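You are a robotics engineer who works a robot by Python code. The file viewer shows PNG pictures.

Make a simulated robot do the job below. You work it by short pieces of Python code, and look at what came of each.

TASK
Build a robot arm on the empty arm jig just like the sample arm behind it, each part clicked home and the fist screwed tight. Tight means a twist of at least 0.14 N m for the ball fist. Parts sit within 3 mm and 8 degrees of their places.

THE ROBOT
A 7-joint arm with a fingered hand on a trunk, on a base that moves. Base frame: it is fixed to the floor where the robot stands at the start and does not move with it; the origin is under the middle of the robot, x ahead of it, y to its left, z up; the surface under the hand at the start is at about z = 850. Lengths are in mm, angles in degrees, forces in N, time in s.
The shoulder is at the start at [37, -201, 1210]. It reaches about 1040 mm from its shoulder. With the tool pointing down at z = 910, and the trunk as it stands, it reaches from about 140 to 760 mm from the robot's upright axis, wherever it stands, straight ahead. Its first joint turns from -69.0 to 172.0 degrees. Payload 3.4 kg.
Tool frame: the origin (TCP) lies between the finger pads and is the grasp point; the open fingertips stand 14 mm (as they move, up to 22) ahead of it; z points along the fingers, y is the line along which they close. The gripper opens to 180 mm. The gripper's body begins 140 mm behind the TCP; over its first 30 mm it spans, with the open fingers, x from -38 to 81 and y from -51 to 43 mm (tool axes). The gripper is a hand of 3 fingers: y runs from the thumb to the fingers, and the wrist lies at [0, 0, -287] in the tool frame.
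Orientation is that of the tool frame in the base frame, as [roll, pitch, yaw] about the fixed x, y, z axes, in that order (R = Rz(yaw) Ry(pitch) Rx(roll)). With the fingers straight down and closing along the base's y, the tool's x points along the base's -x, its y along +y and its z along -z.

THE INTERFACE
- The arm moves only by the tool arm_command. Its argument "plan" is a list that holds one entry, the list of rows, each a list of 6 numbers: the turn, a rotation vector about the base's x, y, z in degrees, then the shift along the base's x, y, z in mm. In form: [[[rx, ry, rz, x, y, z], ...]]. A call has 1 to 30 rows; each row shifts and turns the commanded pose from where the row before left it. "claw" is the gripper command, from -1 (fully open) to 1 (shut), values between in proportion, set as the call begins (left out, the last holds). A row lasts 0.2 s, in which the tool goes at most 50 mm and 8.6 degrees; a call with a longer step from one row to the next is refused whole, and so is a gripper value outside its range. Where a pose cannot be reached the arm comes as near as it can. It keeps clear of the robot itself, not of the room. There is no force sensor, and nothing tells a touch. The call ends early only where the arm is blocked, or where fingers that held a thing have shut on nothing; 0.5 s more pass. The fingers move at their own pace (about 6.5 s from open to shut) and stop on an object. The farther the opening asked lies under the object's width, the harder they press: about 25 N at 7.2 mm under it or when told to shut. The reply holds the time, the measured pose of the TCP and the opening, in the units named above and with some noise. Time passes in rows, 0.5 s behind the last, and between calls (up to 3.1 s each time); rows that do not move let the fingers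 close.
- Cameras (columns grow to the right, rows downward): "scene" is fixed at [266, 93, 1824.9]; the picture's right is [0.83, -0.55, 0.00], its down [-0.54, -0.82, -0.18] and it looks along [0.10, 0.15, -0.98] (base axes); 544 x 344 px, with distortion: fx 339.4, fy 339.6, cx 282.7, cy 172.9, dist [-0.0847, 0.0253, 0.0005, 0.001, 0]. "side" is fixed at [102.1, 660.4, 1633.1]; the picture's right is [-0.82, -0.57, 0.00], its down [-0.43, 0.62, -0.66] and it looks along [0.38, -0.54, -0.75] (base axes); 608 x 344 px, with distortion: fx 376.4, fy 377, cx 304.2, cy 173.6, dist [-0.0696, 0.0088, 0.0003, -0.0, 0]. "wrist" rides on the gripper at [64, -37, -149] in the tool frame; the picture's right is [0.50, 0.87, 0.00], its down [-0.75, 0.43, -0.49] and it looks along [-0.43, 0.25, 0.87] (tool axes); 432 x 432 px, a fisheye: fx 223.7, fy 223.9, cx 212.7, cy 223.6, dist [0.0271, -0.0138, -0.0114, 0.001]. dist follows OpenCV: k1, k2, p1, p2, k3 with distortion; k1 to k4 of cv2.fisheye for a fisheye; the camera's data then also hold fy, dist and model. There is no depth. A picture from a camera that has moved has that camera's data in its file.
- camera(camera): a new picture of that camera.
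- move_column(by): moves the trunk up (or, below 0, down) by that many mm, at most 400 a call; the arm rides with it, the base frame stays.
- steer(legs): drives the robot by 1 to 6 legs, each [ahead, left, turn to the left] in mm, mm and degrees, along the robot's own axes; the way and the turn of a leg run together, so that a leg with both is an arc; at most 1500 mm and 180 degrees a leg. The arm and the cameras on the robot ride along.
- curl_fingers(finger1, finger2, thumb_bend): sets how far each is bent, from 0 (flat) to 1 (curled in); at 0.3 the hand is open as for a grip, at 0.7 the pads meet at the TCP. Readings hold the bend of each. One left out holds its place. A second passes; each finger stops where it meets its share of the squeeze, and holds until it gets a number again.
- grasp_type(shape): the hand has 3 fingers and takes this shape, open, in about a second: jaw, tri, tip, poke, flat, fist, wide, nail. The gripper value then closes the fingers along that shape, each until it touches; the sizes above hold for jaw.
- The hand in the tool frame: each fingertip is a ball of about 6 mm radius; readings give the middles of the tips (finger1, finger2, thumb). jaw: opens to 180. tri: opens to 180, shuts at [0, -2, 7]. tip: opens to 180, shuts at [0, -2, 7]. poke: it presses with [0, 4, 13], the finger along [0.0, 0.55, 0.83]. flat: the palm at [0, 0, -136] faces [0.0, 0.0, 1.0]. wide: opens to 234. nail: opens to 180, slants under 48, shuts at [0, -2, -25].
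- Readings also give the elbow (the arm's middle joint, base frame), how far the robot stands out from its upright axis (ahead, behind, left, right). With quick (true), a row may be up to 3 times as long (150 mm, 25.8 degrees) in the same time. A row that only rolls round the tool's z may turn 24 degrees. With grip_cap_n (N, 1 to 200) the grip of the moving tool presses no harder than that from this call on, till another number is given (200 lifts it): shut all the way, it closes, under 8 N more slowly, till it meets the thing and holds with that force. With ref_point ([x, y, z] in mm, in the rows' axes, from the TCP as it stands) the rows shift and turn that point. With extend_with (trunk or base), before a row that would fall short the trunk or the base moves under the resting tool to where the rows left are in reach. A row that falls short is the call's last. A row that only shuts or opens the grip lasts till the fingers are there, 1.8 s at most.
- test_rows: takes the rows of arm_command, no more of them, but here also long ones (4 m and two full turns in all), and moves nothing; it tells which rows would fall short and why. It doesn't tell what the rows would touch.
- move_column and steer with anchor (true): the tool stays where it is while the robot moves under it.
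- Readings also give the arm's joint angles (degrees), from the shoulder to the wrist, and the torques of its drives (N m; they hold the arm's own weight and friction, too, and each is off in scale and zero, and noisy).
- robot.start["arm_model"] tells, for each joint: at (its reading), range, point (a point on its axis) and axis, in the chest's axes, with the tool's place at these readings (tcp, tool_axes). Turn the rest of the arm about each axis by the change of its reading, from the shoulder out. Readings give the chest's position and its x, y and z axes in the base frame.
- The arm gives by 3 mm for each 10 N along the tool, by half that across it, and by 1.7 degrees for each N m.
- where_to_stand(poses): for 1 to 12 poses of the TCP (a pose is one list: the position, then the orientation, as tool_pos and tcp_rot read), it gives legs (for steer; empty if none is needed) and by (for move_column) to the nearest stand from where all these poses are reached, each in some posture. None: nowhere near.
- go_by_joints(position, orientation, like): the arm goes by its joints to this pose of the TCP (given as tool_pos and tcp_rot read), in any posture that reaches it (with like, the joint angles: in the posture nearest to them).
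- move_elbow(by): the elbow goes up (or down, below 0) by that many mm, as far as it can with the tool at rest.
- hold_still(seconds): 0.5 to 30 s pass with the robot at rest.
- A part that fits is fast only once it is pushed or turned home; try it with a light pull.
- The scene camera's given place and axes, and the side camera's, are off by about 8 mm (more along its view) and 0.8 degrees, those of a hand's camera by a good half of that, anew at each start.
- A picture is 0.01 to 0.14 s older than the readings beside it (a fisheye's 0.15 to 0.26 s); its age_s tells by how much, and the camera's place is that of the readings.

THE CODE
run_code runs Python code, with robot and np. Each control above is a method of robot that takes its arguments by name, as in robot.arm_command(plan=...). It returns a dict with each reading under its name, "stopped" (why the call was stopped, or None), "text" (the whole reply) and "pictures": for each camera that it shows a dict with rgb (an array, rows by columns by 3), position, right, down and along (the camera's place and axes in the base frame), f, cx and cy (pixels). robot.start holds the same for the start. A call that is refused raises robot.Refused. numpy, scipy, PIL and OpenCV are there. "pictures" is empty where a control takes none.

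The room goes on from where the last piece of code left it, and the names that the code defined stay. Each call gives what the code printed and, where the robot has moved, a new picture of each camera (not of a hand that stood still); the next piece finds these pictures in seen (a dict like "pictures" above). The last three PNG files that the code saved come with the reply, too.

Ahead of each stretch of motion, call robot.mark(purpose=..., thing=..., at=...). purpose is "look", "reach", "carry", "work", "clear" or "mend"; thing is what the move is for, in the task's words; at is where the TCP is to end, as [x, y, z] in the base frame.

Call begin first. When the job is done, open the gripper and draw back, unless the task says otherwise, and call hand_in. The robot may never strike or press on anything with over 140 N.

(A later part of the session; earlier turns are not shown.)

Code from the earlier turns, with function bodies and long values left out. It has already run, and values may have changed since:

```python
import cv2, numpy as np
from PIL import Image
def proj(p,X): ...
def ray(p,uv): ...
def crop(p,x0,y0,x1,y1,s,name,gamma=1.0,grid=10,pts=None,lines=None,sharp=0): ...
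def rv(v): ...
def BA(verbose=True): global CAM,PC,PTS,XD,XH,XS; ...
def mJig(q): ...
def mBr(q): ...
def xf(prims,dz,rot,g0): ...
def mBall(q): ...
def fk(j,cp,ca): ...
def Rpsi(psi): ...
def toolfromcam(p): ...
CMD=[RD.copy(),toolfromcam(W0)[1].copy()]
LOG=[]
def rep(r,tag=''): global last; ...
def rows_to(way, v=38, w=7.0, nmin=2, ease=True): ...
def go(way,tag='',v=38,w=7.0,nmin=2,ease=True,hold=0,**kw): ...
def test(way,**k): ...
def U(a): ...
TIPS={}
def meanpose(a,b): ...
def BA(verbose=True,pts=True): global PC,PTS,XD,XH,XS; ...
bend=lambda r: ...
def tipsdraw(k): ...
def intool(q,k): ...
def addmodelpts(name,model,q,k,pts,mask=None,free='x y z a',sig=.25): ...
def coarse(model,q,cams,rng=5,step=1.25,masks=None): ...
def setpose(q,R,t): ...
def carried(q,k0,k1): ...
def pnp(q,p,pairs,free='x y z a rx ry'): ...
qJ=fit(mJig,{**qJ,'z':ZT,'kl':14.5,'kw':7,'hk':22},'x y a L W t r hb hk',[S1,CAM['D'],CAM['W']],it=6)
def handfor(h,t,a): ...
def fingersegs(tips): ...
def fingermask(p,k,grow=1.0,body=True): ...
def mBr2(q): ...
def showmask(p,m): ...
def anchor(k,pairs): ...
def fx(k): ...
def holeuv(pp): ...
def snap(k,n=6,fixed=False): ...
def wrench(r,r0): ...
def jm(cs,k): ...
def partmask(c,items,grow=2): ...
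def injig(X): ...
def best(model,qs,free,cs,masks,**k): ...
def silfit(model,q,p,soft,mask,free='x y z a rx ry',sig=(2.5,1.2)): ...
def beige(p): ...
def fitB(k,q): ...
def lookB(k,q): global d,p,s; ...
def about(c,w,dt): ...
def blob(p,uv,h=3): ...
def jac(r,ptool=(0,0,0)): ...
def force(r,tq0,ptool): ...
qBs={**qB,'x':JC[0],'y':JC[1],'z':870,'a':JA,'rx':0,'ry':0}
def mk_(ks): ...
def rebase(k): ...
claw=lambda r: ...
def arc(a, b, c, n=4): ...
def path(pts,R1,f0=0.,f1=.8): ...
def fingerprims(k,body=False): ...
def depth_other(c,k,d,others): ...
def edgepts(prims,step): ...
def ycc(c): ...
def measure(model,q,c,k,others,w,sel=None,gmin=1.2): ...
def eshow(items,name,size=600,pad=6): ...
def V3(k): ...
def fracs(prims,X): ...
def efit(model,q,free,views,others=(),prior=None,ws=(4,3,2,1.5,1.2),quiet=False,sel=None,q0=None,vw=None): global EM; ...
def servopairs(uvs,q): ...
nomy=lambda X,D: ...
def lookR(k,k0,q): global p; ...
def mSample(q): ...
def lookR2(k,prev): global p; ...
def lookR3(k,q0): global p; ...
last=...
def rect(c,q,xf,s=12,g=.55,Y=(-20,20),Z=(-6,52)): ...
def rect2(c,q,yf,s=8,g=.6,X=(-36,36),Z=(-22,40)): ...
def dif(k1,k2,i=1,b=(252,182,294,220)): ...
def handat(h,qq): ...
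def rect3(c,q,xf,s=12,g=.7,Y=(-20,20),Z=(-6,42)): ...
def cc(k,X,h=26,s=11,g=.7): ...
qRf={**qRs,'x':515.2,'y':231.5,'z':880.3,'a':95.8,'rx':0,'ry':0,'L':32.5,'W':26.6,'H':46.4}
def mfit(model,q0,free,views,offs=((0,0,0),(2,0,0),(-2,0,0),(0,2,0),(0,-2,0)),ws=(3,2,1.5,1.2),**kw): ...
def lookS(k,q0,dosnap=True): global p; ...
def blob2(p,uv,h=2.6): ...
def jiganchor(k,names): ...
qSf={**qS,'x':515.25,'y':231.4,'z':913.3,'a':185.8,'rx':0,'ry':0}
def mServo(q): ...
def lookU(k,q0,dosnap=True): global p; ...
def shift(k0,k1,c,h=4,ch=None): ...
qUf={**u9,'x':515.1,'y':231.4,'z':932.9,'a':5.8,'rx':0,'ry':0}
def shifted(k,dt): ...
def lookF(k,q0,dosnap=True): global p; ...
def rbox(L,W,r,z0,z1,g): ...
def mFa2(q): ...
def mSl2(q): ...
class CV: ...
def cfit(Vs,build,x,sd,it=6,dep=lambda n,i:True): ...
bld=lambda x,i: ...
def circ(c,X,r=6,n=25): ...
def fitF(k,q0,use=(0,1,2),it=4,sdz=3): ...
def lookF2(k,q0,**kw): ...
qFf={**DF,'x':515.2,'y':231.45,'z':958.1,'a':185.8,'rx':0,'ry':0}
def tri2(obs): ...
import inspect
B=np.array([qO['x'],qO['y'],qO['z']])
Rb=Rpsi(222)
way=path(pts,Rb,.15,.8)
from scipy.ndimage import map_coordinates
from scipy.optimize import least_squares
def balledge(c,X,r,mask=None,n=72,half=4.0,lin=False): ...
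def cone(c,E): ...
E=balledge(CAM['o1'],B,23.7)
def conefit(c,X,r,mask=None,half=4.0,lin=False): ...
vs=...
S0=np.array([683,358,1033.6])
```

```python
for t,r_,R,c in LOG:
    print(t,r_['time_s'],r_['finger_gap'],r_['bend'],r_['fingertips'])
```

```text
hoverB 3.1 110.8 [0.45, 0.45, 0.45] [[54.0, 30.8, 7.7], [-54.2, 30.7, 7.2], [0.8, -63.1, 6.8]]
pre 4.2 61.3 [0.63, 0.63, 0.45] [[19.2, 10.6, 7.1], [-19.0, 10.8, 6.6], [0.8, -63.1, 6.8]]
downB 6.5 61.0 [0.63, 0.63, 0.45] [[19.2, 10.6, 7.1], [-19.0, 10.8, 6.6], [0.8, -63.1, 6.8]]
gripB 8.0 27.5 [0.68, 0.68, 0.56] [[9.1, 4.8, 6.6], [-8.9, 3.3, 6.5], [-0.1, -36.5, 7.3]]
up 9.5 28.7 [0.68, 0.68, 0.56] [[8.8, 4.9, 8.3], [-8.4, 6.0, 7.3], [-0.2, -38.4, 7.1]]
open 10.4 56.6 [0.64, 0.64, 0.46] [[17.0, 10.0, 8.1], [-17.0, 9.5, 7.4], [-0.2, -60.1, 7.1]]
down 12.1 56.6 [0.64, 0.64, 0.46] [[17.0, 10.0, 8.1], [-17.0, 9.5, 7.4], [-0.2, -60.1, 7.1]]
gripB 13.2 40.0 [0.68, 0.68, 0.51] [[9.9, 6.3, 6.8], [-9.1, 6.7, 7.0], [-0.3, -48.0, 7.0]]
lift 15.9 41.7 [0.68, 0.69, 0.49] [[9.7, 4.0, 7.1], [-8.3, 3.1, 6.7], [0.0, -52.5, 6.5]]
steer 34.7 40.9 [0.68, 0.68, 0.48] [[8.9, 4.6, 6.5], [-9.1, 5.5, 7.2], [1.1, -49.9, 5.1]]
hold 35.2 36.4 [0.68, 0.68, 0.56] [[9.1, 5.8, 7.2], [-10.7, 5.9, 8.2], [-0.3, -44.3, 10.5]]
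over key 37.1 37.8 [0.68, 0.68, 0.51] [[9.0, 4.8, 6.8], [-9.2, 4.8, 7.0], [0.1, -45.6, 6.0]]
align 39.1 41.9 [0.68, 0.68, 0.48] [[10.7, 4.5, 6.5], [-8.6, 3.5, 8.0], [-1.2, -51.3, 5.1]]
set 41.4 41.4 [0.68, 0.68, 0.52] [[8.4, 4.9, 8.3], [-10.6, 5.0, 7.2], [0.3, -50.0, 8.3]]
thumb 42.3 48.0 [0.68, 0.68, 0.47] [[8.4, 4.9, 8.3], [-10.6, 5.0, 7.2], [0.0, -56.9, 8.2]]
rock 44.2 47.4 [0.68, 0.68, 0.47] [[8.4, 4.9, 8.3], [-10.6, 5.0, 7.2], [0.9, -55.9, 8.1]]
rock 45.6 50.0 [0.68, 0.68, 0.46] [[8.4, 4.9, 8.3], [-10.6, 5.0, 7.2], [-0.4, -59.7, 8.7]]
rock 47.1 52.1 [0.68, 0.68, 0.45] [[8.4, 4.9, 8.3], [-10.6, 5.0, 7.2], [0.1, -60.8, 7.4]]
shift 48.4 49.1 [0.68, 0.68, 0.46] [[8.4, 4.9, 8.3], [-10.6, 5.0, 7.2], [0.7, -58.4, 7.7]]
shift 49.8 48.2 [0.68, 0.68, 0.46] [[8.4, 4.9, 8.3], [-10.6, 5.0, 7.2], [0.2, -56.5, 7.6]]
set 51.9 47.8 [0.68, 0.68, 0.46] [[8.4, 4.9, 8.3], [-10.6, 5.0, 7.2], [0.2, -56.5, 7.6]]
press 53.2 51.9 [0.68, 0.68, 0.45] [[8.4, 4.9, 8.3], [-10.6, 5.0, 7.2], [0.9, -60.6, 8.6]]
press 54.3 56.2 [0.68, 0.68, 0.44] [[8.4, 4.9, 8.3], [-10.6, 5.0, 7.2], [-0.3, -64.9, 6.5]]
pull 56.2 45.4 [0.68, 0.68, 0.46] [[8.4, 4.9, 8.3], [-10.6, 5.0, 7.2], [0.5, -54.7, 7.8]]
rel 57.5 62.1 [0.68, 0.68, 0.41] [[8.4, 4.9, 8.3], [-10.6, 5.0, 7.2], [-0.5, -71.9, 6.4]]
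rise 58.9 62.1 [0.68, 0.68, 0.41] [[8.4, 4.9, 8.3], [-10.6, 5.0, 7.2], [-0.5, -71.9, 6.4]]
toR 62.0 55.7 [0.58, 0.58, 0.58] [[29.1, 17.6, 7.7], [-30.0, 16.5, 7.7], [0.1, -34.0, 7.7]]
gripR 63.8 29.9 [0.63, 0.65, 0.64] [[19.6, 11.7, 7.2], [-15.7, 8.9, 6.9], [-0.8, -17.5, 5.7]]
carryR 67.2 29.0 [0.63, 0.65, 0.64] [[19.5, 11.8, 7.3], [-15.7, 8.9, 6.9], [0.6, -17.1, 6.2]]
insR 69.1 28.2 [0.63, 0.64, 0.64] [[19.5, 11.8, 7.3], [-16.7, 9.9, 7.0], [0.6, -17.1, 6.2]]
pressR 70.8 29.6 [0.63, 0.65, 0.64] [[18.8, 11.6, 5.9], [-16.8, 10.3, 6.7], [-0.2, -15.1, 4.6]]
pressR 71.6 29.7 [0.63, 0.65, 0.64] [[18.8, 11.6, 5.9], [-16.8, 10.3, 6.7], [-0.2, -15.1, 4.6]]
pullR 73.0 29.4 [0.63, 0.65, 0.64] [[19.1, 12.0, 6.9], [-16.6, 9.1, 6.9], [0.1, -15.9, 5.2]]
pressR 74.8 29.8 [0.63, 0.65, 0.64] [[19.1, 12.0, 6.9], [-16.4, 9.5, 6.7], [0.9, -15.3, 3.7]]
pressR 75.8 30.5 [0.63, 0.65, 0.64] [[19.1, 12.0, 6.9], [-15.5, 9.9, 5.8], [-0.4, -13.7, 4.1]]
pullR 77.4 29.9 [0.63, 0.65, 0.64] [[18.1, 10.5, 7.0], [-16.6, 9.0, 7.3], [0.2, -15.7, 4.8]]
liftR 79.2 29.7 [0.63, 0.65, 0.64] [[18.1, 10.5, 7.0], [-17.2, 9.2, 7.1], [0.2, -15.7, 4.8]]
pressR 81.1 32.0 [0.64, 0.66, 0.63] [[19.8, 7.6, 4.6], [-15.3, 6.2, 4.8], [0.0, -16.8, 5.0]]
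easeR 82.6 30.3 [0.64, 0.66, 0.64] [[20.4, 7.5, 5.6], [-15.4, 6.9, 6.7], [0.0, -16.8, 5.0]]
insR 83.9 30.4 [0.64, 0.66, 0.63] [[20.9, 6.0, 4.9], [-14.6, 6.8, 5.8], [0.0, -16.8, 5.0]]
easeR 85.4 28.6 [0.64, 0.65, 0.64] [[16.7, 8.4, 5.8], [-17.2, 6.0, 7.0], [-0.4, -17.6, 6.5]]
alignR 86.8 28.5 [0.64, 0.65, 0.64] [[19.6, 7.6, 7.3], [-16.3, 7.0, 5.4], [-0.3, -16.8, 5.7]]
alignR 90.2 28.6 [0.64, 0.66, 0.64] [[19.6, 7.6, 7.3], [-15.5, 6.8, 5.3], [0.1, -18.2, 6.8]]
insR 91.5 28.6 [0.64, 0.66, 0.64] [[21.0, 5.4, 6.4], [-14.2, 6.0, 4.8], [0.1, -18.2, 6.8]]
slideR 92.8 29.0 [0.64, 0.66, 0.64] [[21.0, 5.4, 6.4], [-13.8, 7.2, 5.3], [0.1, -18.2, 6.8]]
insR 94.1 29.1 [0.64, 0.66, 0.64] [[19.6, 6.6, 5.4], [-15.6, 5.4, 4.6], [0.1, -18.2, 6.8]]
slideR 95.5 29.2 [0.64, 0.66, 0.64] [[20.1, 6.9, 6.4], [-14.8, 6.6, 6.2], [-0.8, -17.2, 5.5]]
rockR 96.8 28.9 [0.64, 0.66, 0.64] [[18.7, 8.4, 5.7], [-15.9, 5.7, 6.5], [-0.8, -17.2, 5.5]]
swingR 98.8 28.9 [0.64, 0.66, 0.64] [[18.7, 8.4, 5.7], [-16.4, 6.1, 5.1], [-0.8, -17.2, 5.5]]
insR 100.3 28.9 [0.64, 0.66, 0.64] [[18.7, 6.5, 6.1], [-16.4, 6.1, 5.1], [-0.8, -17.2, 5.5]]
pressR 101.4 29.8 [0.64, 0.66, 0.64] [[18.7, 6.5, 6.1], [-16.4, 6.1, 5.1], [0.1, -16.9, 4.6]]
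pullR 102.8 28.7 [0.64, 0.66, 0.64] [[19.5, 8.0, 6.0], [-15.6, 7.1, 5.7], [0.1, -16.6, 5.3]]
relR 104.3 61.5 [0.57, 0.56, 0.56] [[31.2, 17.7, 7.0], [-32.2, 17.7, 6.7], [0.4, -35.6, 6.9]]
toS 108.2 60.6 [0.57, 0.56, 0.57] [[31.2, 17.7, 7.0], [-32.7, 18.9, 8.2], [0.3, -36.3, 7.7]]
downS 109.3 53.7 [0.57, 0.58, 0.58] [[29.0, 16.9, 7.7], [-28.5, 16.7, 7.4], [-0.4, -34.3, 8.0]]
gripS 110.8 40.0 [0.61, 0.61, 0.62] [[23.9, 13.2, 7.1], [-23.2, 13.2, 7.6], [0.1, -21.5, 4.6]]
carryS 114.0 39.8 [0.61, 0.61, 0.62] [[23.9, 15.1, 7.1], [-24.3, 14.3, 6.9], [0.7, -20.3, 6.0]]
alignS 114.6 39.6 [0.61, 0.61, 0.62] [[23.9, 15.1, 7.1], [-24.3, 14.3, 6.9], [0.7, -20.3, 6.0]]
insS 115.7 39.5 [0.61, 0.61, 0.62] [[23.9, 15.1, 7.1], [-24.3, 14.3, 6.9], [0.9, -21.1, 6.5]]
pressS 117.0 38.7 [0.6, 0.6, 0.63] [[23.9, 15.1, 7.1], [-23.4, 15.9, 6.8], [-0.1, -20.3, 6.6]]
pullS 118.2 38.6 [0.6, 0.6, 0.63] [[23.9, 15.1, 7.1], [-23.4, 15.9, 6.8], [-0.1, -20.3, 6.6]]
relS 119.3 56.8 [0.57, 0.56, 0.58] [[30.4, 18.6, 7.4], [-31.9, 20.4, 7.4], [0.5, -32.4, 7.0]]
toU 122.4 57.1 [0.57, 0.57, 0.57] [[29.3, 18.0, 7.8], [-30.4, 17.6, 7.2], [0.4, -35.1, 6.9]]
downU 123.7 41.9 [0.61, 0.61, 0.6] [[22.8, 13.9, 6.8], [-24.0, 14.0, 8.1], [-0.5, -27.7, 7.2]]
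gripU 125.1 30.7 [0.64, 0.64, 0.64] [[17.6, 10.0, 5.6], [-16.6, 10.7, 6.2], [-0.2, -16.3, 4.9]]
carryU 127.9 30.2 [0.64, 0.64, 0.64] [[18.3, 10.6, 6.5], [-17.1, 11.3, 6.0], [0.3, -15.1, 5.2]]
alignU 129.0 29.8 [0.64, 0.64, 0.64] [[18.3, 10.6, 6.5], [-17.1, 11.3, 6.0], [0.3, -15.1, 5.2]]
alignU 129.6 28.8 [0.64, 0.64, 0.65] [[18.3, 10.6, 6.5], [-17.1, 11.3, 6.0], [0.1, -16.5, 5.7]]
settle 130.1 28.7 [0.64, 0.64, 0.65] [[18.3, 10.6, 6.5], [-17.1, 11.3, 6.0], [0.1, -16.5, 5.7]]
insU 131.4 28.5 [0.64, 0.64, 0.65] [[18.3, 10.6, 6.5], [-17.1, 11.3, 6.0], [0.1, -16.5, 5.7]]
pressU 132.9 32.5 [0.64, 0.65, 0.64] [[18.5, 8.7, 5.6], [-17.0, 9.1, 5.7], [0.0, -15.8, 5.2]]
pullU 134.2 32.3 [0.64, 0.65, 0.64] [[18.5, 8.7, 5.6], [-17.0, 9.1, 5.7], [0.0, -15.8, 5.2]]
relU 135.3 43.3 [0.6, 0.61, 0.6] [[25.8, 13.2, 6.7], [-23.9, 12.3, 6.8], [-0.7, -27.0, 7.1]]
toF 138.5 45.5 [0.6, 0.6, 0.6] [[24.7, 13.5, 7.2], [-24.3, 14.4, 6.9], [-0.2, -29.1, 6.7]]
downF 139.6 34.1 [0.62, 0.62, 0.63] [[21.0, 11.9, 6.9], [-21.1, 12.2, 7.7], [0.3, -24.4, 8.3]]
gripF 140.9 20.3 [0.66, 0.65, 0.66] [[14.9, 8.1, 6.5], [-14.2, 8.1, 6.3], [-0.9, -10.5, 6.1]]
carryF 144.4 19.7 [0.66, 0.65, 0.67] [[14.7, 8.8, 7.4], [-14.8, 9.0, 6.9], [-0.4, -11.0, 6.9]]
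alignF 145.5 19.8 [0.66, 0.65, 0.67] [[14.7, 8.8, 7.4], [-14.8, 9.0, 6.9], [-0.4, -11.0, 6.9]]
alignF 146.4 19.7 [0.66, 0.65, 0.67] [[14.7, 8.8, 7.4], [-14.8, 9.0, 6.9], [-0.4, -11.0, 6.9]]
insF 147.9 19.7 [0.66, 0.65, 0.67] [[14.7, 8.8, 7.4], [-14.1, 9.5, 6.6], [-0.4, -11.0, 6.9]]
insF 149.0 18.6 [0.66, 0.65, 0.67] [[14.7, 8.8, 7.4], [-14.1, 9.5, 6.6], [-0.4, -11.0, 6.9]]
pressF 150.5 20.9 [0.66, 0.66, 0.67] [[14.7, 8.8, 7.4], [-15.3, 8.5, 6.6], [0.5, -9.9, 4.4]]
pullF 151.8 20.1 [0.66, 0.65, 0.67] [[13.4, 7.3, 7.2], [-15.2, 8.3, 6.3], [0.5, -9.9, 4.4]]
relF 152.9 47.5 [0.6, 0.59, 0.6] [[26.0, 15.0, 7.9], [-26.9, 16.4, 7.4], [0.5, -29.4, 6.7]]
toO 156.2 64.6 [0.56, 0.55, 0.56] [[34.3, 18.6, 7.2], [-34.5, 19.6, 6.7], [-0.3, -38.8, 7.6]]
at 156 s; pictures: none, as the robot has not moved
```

```python
r=go([(Rb,np.array([608.6,-24.7,878.8]))],'downO',v=20,hold=2,claw=claw(33))
snap('o2',fixed=True)
m=fingermask(CAM['o2'],'o2',1.5)
res=[]
for k,mm in (('o1',None),('o2',m)):
  for lin in (False,True):
    v,al,sd,ne,X=conefit(CAM[k],[607.7,-24.3,872.5],22.8,mm,4,lin);o=np.array(CAM[k]['position'])
    R,t=PC[k]
    print(k,lin,ne,round(sd,2),[ ((o+rr/np.sin(al)*v).round(2)) for rr in (22,22.5,23)],'tool',(R.T@(o+22.5/np.sin(al)*v-t)).round(2))
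R,t=PC['o2']
crop(CAM['o2'],150,130,290,270,6,'a.png',.8,grid=20,lines=[circ(CAM['o2'],X,22.8)]+[circ(CAM['o2'],R@T+t,6) for T in TIPS['o2']])
s,d=fx('o2')
crop(d,270,80,340,150,12,'b.png',.8,grid=20,sharp=1)
```

```text
downO t 157.5 stop None pos [608.5 -24.4 880. ] d [-0.1  0.3  1.2] drot [ 0.07 -0.07 -0.1 ]
   gap 52.6 bend [0.58, 0.58, 0.58] tips [[28.2, 15.4, 6.6], [-27.9, 17.0, 6.8], [0.5, -33.0, 7.5]] 
   j [91.0, 51.3, -92.2, 77.7, -90.8, 85.6, -105.6] tq [19.46, 2.71, 9.48, 2.52, 0.57, 0.02, 0.29]
o2 tool [608.15 -24.59 879.46] cam d [-0.79 -0.09  0.11] [ 0.15 -0.02 -0.11]
o1 False 72 0.1 [array([608.63, -20.91, 880.95]), array([608.19, -22.59, 876.78]), array([607.75, -24.26, 872.61])] tool [ 2.82 -1.05 36.22]
o1 True 72 0.09 [array([608.28, -22.08, 878.07]), array([607.83, -23.78, 873.83]), array([607.38, -25.48, 869.59])] tool [ 1.74 -0.4  39.17]
o2 False 56 0.09 [array([609.02, -21.69, 878.97]), array([608.55, -23.4 , 875.51]), array([608.09, -25.11, 872.06])] tool [ 1.09 -0.62  3.94]
o2 True 56 0.1 [array([608.7 , -22.77, 876.86]), array([608.22, -24.5 , 873.36]), array([607.75, -26.23, 869.85])] tool [ 0.1  -0.02  6.1 ]
at 158 s; pictures: scene, wrist, side, a.png, b.png
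```

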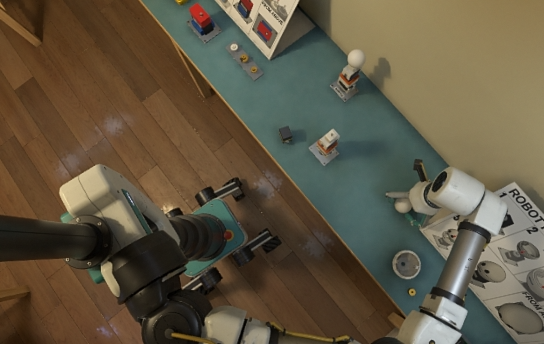

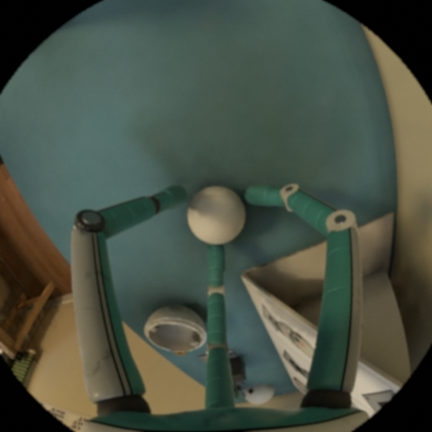

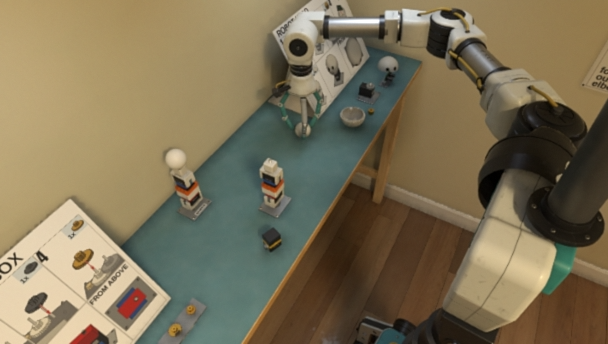

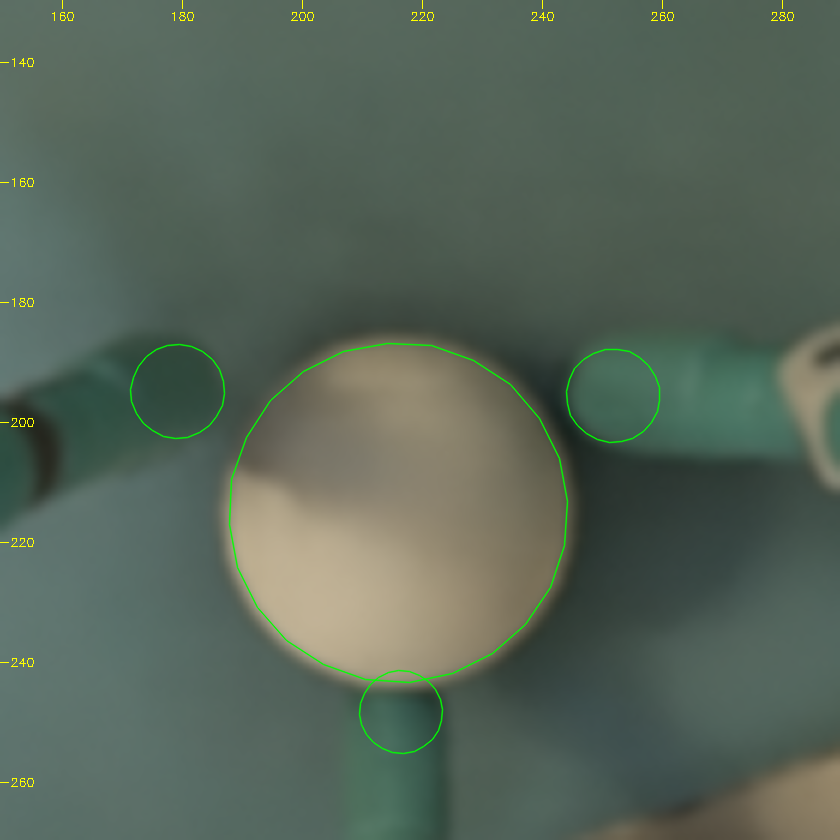

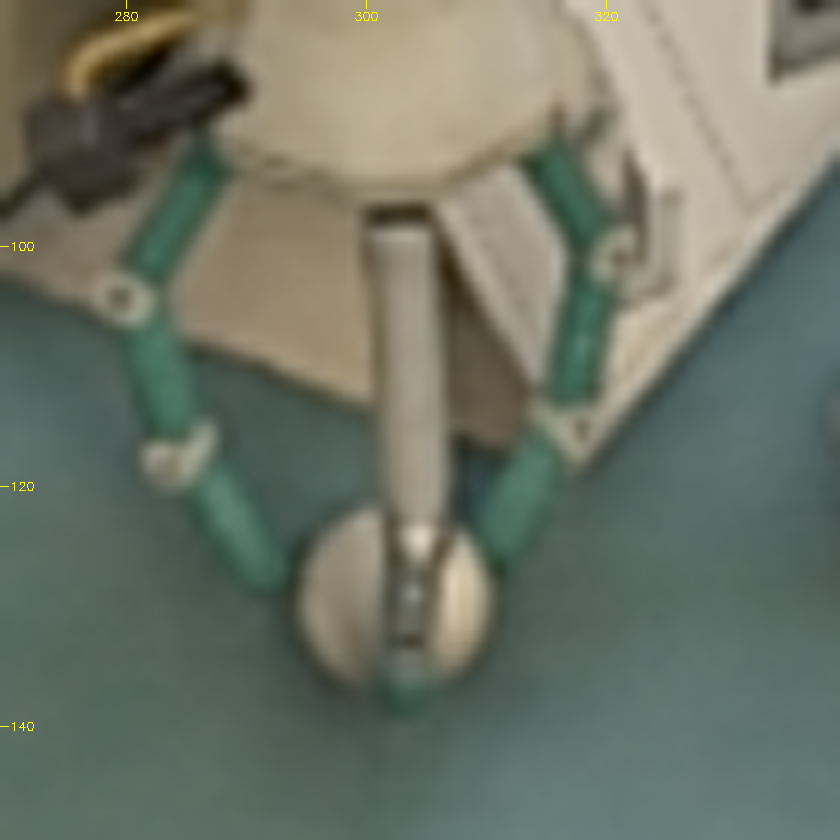

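```python
tqB=np.array(last['joint torques'])
r=go([(CMD[0],CMD[1]+[-.2,-.2,-.3])],'gripO',nmin=1,claw=1,grip_cap_n=11)
force(r,tqB,(0,0,7))
snap('o3',fixed=True)
def ballin(k,X0=None,r0=22.8):
    R,t=PC[k];X0=R@np.array([0,1.,7])+t if X0 is None else X0
    m=fingermask(CAM[k],k,1.5);o=np.array(CAM[k]['position']);out=[]
    for lin,rr in ((False,22.95),(True,22.62)):
        v,al,sd,ne,X=conefit(CAM[k],X0,r0,m,4,lin);X=o+rr/np.sin(al)*v;out.append(X)
        print(k,lin,ne,round(sd,2),X.round(2),'tool',(R.T@(X-t)).round(2))
    return np.mean(out,0)
ballin('o2');X=ballin('o3')
R,t=PC['o3']
crop(CAM['o3'],150,130,290,270,6,'a.png',.8,grid=20,lines=[circ(CAM['o3'],X,22.8)]+[circ(CAM['o3'],R@T+t,6) for T in TIPS['o3']])
```

```text
gripO t 158.6 stop None pos [607.9 -24.  879.3] d [-0.5  0.9  0.8] drot [ 0.07 -0.07 -0.1 ]
   gap 41.6 bend [0.61, 0.6, 0.61] tips [[24.0, 13.5, 6.3], [-23.6, 15.1, 6.5], [-0.2, -24.5, 7.2]] 
   j [90.9, 51.4, -92.2, 77.8, -90.8, 85.5, -105.5] tq [19.54, 2.65, 9.31, 2.03, 0.58, 0.07, 0.28]
   F by hand [-0.1 -0.2  0.1]
o3 tool [607.94 -23.63 879.92] cam d [-0.42  1.64  2.04] [ 0.2  -0.04 -0.1 ]
o2 False 56 0.09 [608.13 -24.94 872.4 ] tool [-0.26  0.25  7.05]
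o2 True 56 0.1 [608.11 -24.91 872.52] tool [-0.26  0.21  6.94]
o3 False 48 0.1 [608.63 -23.67 874.67] tool [0.47 0.5  5.25]
o3 True 48 0.11 [608.61 -23.6  874.84] tool [0.51 0.43 5.08]
at 159 s; pictures: scene, wrist, side, a.png
```

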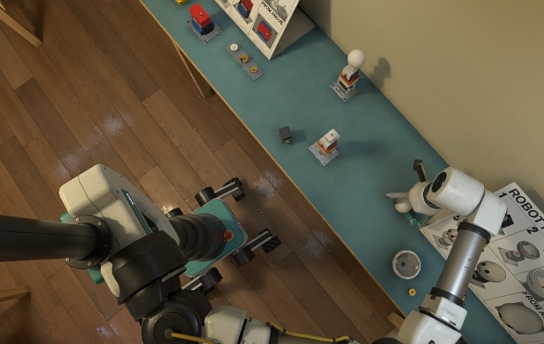

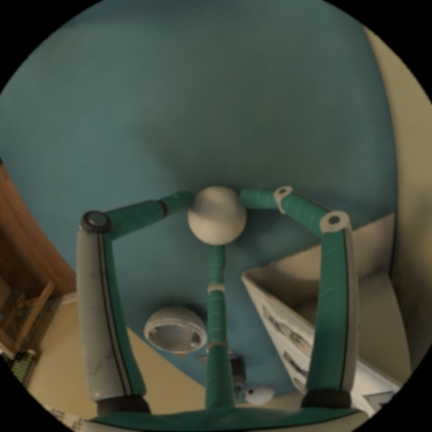

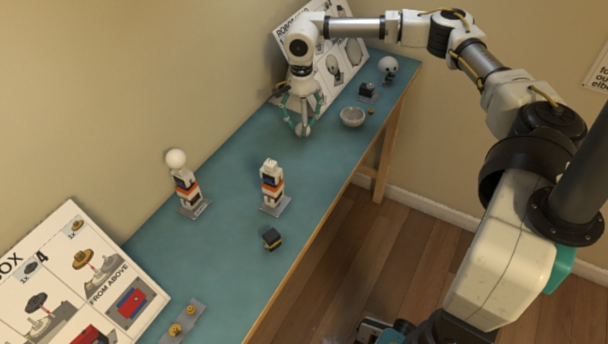

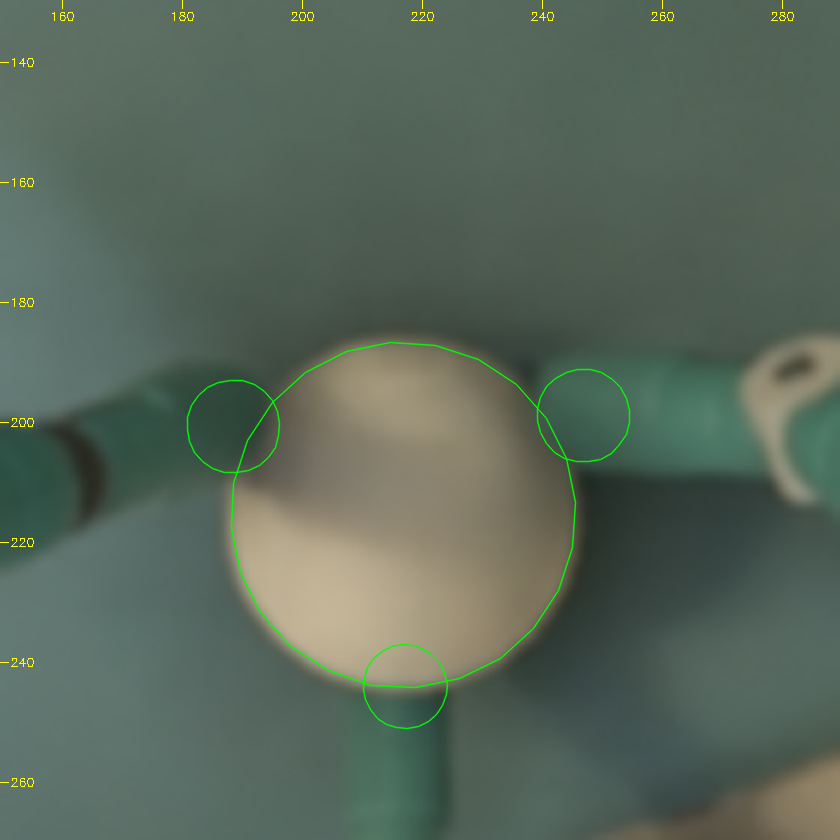

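```python
AX=np.array([515.2,231.45])
hb=np.array([0.3,0.9,6.])
R1=Rpsi(320)
tg=np.r_[AX,1050.]-R1@hb+[0.7,-0.2,-0.6]
p0=CMD[1].copy()
pts=[p0+[0,0,25]]+arc(p0+[0,0,25],[p0[0],p0[1],1040],[560,110,1068],6)+arc([560,110,1068],[tg[0],tg[1],1092],tg+[0,0,4],6)+[tg]
way=path(pts,R1,.2,.95)
rows=rows_to(way,w=8);print(len(rows))
R,t=CMD[0].copy(),CMD[1].copy()
for row in rows:
    R=rv(row[:3])@R;t=t+row[3:]
    kn=np.array([R@(64*U(a)+[0,0,-61])+t for a in (30,150,-90)])
    print(t.round(0),round(row[2],1),'knuckle min y',kn[np.argmin(kn[:,1])].round(0),'ball to stud',(np.linalg.norm(R@hb+t-np.r_[AX,1021])-23).round(1))
test(way,w=8)
```

```text
17
[608. -25. 893.] 0.0 knuckle min y [589. -86. 954.] ball to stud 281.6
[608. -23. 921.] 0.0 knuckle min y [588. -84. 982.] ball to stud 268.6
[606. -18. 956.] 2.3 knuckle min y [ 589.  -80. 1017.] ball to stud 252.2
[602.  -7. 987.] 7.4 knuckle min y [ 593.  -70. 1048.] ball to stud 234.5
[ 598.    5. 1007.] 7.5 knuckle min y [ 597.  -59. 1068.] ball to stud 219.3
[ 592.   20. 1023.] 7.5 knuckle min y [ 600.  -43. 1084.] ball to stud 202.3
[ 586.   37. 1038.] 7.5 knuckle min y [ 602.  -25. 1099.] ball to stud 184.5
[ 579.   57. 1049.] 7.5 knuckle min y [ 603.   -3. 1110.] ball to stud 164.5
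[ 572.   77. 1058.] 7.5 knuckle min y [ 603.   21. 1119.] ball to stud 144.5
[ 564.   98. 1064.] 7.5 knuckle min y [ 603.   47. 1125.] ball to stud 123.8
[ 556.  120. 1070.] 7.5 knuckle min y [ 601.   74. 1131.] ball to stud 103.4
[ 548.  141. 1073.] 7.5 knuckle min y [ 599.  102. 1134.] ball to stud 83.4
[ 540.  163. 1076.] 7.5 knuckle min y [ 596.  131. 1137.] ball to stud 64.5
[ 532.  185. 1078.] 7.5 knuckle min y [ 481.  146. 1139.] ball to stud 47.5
[ 524.  207. 1077.] 7.5 knuckle min y [ 479.  162. 1138.] ball to stud 32.8
[ 517.  227. 1069.] 5.4 knuckle min y [ 476.  178. 1130.] ball to stud 19.1
[ 516.  230. 1055.] 0.1 knuckle min y [ 474.  181. 1116.] ball to stud 5.4
every row is in reach
fingertips at the last pose, as now bent (base frame): [[505.0, 256.0, 1049.0], [543.0, 227.0, 1049.0], [499.0, 212.0, 1049.0]]
at 159 s; pictures: scene, wrist, side
```

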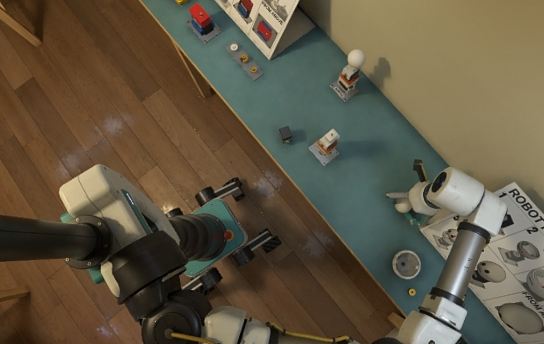

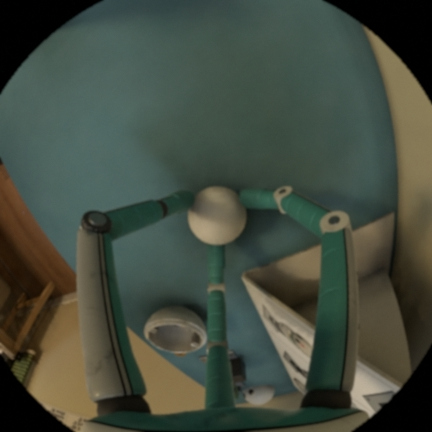

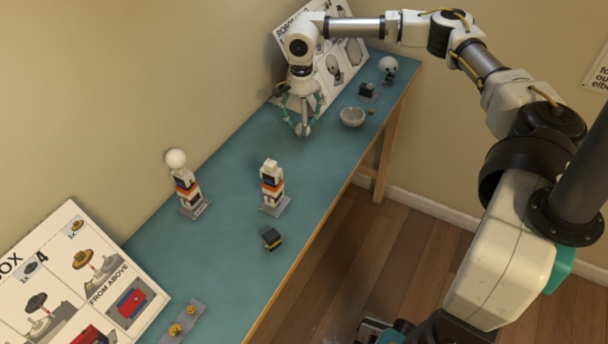

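```python
way[-1]=(way[-1][0],tg+[0,0,1.5])
robot.mark(purpose='carry',thing='ball fist',at=[float(tg[0]),float(tg[1]),1046.])
r=go(way,'carryO',w=8,hold=2)
snap('o4',fixed=True)
X=ballin('o4')
R,t=PC['o4']
crop(CAM['o4'],150,110,290,270,6,'a.png',.8,grid=20,sharp=1)
s,d=fx('o4')
crop(d,225,110,315,220,9,'b.png',.8,grid=20,sharp=1,lines=[circ(d,X,22.8)])
crop(s,290,90,380,170,10,'c.png',.8,grid=20,sharp=1,lines=[circ(s,X,22.8)])
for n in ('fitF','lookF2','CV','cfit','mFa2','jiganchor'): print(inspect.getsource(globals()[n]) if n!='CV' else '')
```

```text
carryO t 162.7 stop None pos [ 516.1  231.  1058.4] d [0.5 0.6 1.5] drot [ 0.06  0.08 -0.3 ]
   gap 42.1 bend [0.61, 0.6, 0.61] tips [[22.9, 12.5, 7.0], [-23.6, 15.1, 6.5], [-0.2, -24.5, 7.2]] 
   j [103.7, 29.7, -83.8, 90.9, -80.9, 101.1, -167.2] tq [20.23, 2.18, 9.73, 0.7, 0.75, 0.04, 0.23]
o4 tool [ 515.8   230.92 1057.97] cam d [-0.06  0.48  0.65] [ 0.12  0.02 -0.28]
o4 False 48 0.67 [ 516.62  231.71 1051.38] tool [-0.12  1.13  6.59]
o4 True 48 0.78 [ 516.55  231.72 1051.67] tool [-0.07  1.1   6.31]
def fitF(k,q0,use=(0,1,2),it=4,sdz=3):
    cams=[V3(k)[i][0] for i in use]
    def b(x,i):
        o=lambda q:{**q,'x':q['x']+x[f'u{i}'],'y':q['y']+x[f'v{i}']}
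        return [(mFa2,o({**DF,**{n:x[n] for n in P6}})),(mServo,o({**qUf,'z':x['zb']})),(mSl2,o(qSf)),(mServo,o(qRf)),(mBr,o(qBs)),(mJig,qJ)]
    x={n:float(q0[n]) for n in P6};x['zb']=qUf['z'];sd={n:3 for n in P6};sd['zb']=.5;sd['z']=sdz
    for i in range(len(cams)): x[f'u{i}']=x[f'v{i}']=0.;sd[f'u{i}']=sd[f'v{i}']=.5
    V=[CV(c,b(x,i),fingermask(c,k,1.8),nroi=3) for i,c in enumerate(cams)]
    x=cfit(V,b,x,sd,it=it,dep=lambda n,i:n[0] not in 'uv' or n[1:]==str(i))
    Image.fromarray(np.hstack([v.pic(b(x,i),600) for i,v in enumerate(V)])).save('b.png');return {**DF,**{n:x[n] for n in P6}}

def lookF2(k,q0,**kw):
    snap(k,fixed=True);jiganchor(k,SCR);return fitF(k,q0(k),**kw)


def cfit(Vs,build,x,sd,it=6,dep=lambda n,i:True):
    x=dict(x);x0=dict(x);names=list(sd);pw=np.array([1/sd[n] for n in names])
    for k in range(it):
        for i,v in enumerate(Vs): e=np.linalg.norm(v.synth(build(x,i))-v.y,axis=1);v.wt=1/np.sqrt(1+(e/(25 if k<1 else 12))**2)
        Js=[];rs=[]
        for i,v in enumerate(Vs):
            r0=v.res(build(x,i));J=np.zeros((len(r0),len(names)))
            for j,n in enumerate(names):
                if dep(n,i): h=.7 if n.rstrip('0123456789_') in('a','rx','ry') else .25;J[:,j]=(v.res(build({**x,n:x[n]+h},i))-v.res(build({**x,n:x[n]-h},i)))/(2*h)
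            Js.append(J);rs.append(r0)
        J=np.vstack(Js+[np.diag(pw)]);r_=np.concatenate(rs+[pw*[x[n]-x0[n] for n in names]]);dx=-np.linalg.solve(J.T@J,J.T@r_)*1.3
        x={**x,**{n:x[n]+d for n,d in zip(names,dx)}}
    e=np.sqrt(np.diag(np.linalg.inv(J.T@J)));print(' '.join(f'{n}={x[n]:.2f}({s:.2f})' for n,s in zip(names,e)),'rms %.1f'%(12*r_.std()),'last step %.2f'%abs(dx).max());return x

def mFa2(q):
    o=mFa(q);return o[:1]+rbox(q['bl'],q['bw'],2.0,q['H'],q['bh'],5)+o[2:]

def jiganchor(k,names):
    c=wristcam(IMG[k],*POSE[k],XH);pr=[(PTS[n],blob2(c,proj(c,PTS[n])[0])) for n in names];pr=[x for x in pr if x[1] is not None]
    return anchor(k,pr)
at 163 s; pictures: scene, wrist, side, a.png, b.png, c.png
```

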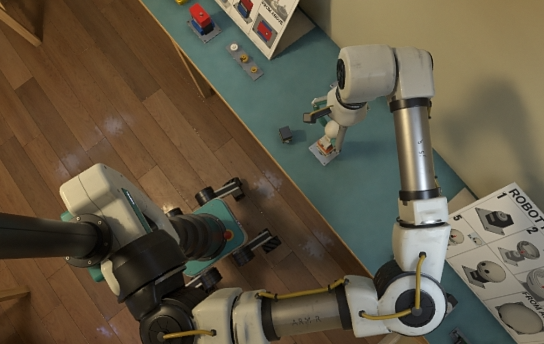

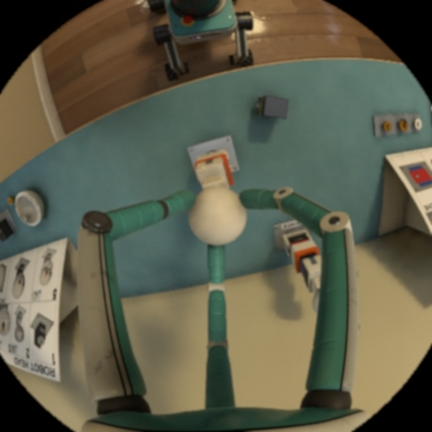

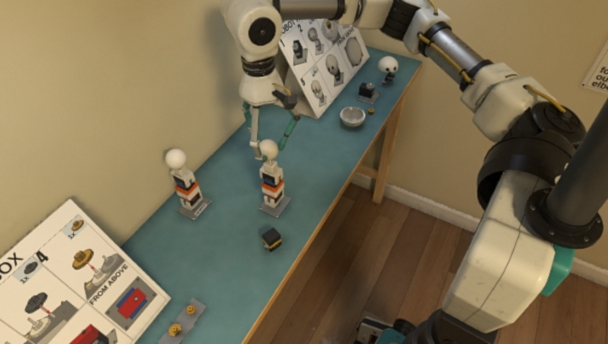

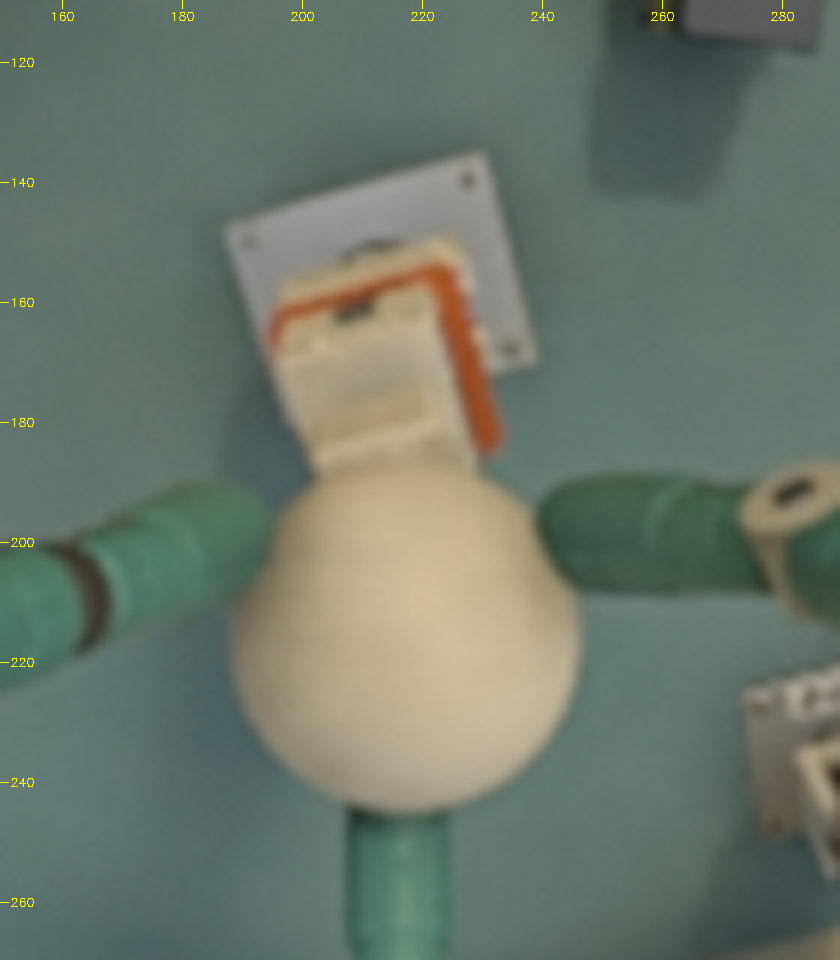

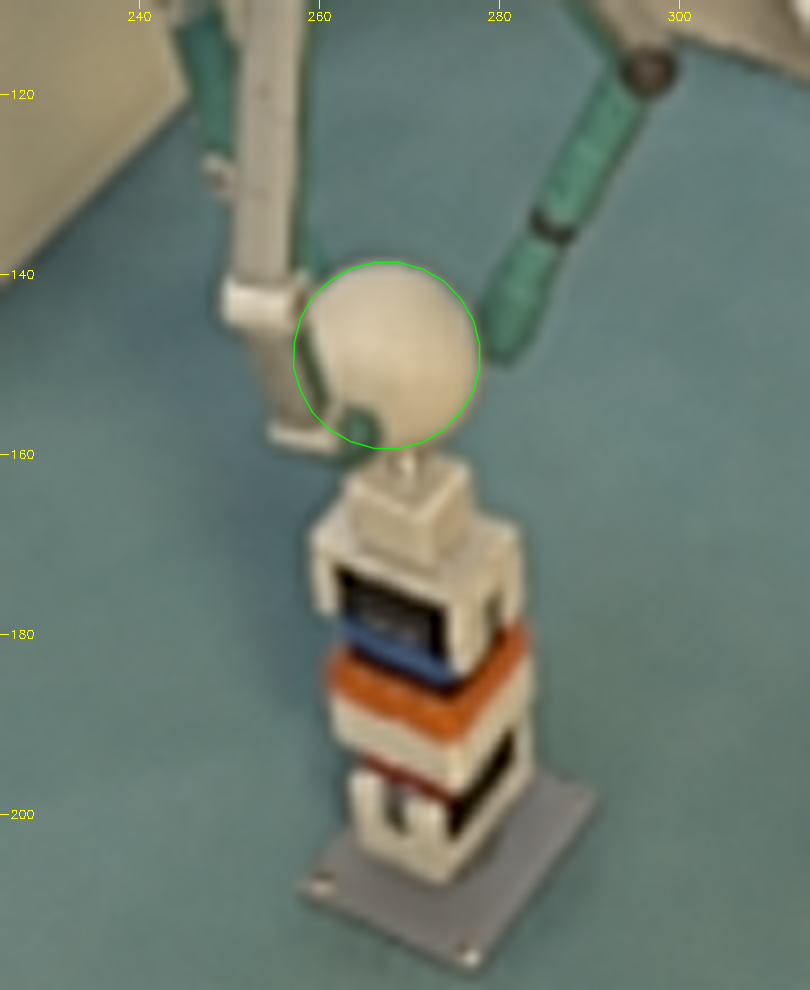

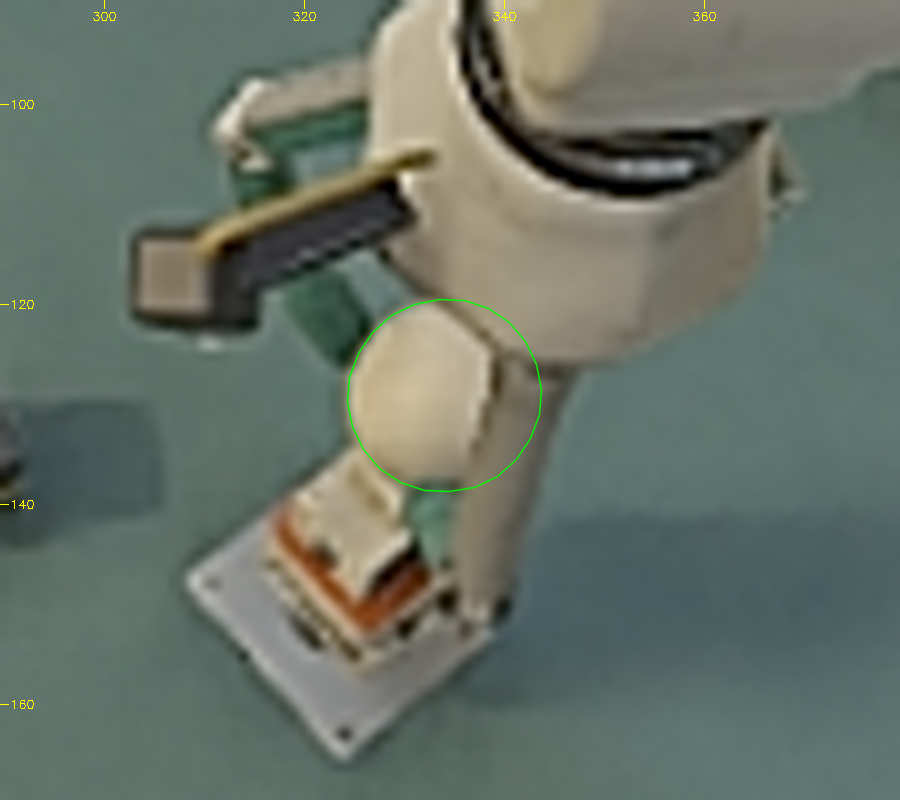

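```python
tq0=np.array(last['joint torques']);rH=last
print([n for n in PTS if 'jig' in n]);print(qFf)
jiganchor('o4',('jig_far_left','jig_near_left','jig_near_right'))
def fitO(k,X0,use=(0,1,2),it=5,sdr=.5,r0=22.8,name='b.png'):
    cams=[V3(k)[i][0] for i in use]
    def b(x,i):
        o=lambda q:{**q,'x':q['x']+x[f'u{i}'],'y':q['y']+x[f'v{i}']}
        return [(mBall,o(dict(x=x['x'],y=x['y'],z=x['z'],a=0,r=x['r']))),(mFa2,o(qFf)),(mServo,o(qUf)),(mSl2,o(qSf)),(mServo,o(qRf)),(mBr,o(qBs)),(mJig,qJ)]
    x=dict(x=X0[0],y=X0[1],z=X0[2],r=r0);sd=dict(x=3,y=3,z=3,r=sdr)
    for i in range(len(cams)): x[f'u{i}']=x[f'v{i}']=0.;sd[f'u{i}']=sd[f'v{i}']=.7
    V=[CV(c,b(x,i),fingermask(c,k,1.8),nroi=3) for i,c in enumerate(cams)]
    x=cfit(V,b,x,sd,it=it,dep=lambda n,i:n[0] not in 'uv' or n[1:]==str(i))
    Image.fromarray(np.hstack([v.pic(b(x,i),600) for i,v in enumerate(V)])).save(name);return x
X=ballin('o4')
x4=fitO('o4',X)
```

```text
['jig_far_right', 'jig_near_right', 'jig_near_left', 'jig_far_left']
{'L': 45.45050504307628, 'W': 27.64828630317884, 'H': 29.33360850993979, 't': 4.022446888053882, 'c': 4.134679650579947, 's': 7.295788527031364, 'sz': 16.42451190102908, 'bl': 24.8744382940858, 'bw': 20.842590725553812, 'bh': 52.45069072537654, 'sr': 3.0531014557145033, 'sh': 62.815531919771686, 'x': 515.2, 'y': 231.45, 'z': 958.1, 'a': 185.8, 'rx': 0, 'ry': 0}
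anchor [-0.4   0.17  0.48  0.01  0.02 -0.01] res [ 0.18  0.11  0.08  0.01 -0.25 -0.14] tool [ 515.4   231.09 1058.45] vs cmd [-0.15  0.72  1.55]
o4 False 48 0.68 [ 516.22  231.88 1051.86] tool [-0.12  1.13  6.59]
o4 True 48 0.85 [ 516.04  231.9  1052.29] tool [0.03 1.03 6.17]
x=517.47(0.20) y=231.91(0.12) z=1050.68(0.29) r=22.57(0.09) u0=-0.58(0.09) v0=0.09(0.07) u1=-0.72(0.13) v1=0.07(0.16) u2=-0.14(0.09) v2=-0.17(0.09) rms 3.0 last step 0.34
at 163 s; pictures: b.png
```

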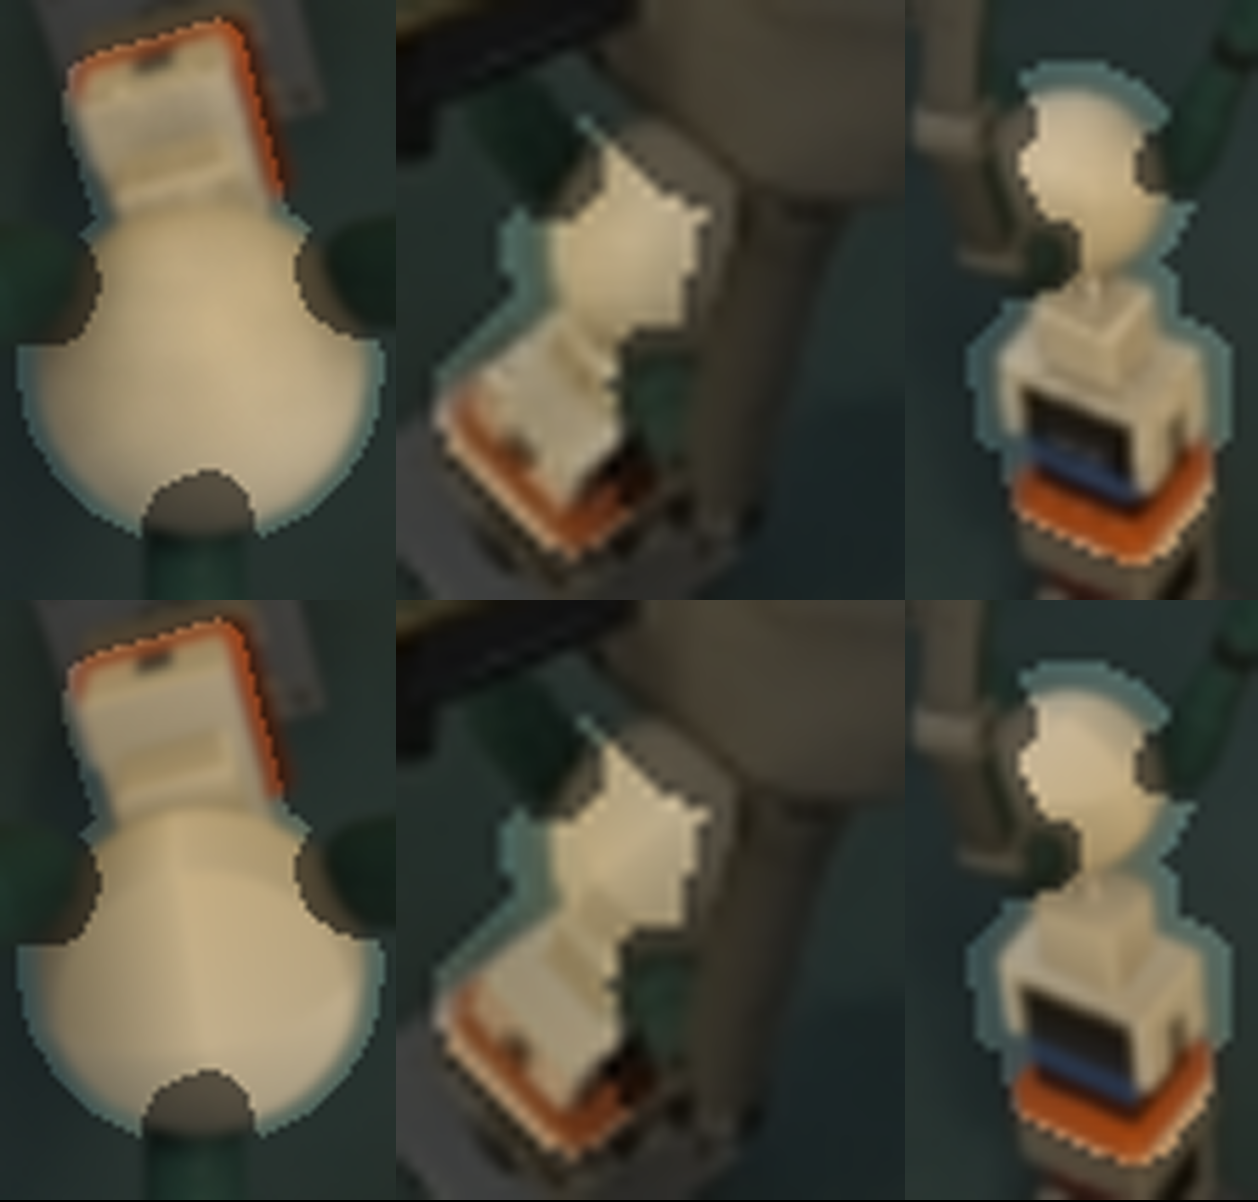

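```python
r=go([(CMD[0],CMD[1]+[-1.9,-0.4,-5.0])],'alignO',hold=2)
force(r,tq0,(0,0,7))
J3=('jig_far_left','jig_near_left','jig_near_right')
snap('o5',fixed=True);jiganchor('o5',J3)
X=ballin('o5')
x5=fitO('o5',X+[.6,0,-.6],r0=22.5,sdr=.1,it=6)
```

```text
alignO t 163.6 stop None pos [ 513.3  230.1 1052.9] d [-0.4  0.1  1. ] drot [ 0.14  0.01 -0.4 ]
   gap 42.1 bend [0.61, 0.6, 0.61] tips [[22.9, 12.5, 7.0], [-23.6, 15.1, 6.5], [0.2, -25.4, 5.6]] 
   j [103.3, 30.0, -83.9, 91.7, -81.2, 100.7, -166.8] tq [20.23, 2.43, 9.44, 1.03, 0.66, 0.09, 0.32]
   F by hand [ 0.1 -0.3 -0.4]
o5 tool [ 512.96  230.01 1052.97] cam d [-1.03 -0.04  1.13] [ 0.07  0.12 -0.36]
anchor [ 0.77  0.67  0.64  0.04 -0.04 -0.01] res [ 0.13  0.17  0.1  -0.05 -0.15 -0.03] tool [ 513.73  230.68 1053.61] vs cmd [0.08 0.72 1.71]
o5 False 48 0.78 [ 514.1   231.66 1047.55] tool [0.34 0.97 6.06]
o5 True 48 1.02 [ 513.93  231.68 1047.95] tool [0.48 0.88 5.66]
x=515.92(0.16) y=232.08(0.12) z=1045.69(0.25) r=22.30(0.07) u0=-0.11(0.08) v0=-0.05(0.08) u1=-0.66(0.13) v1=0.09(0.15) u2=-0.14(0.09) v2=-0.14(0.10) rms 3.0 last step 0.11
at 164 s; pictures: scene, wrist, side, b.png
```

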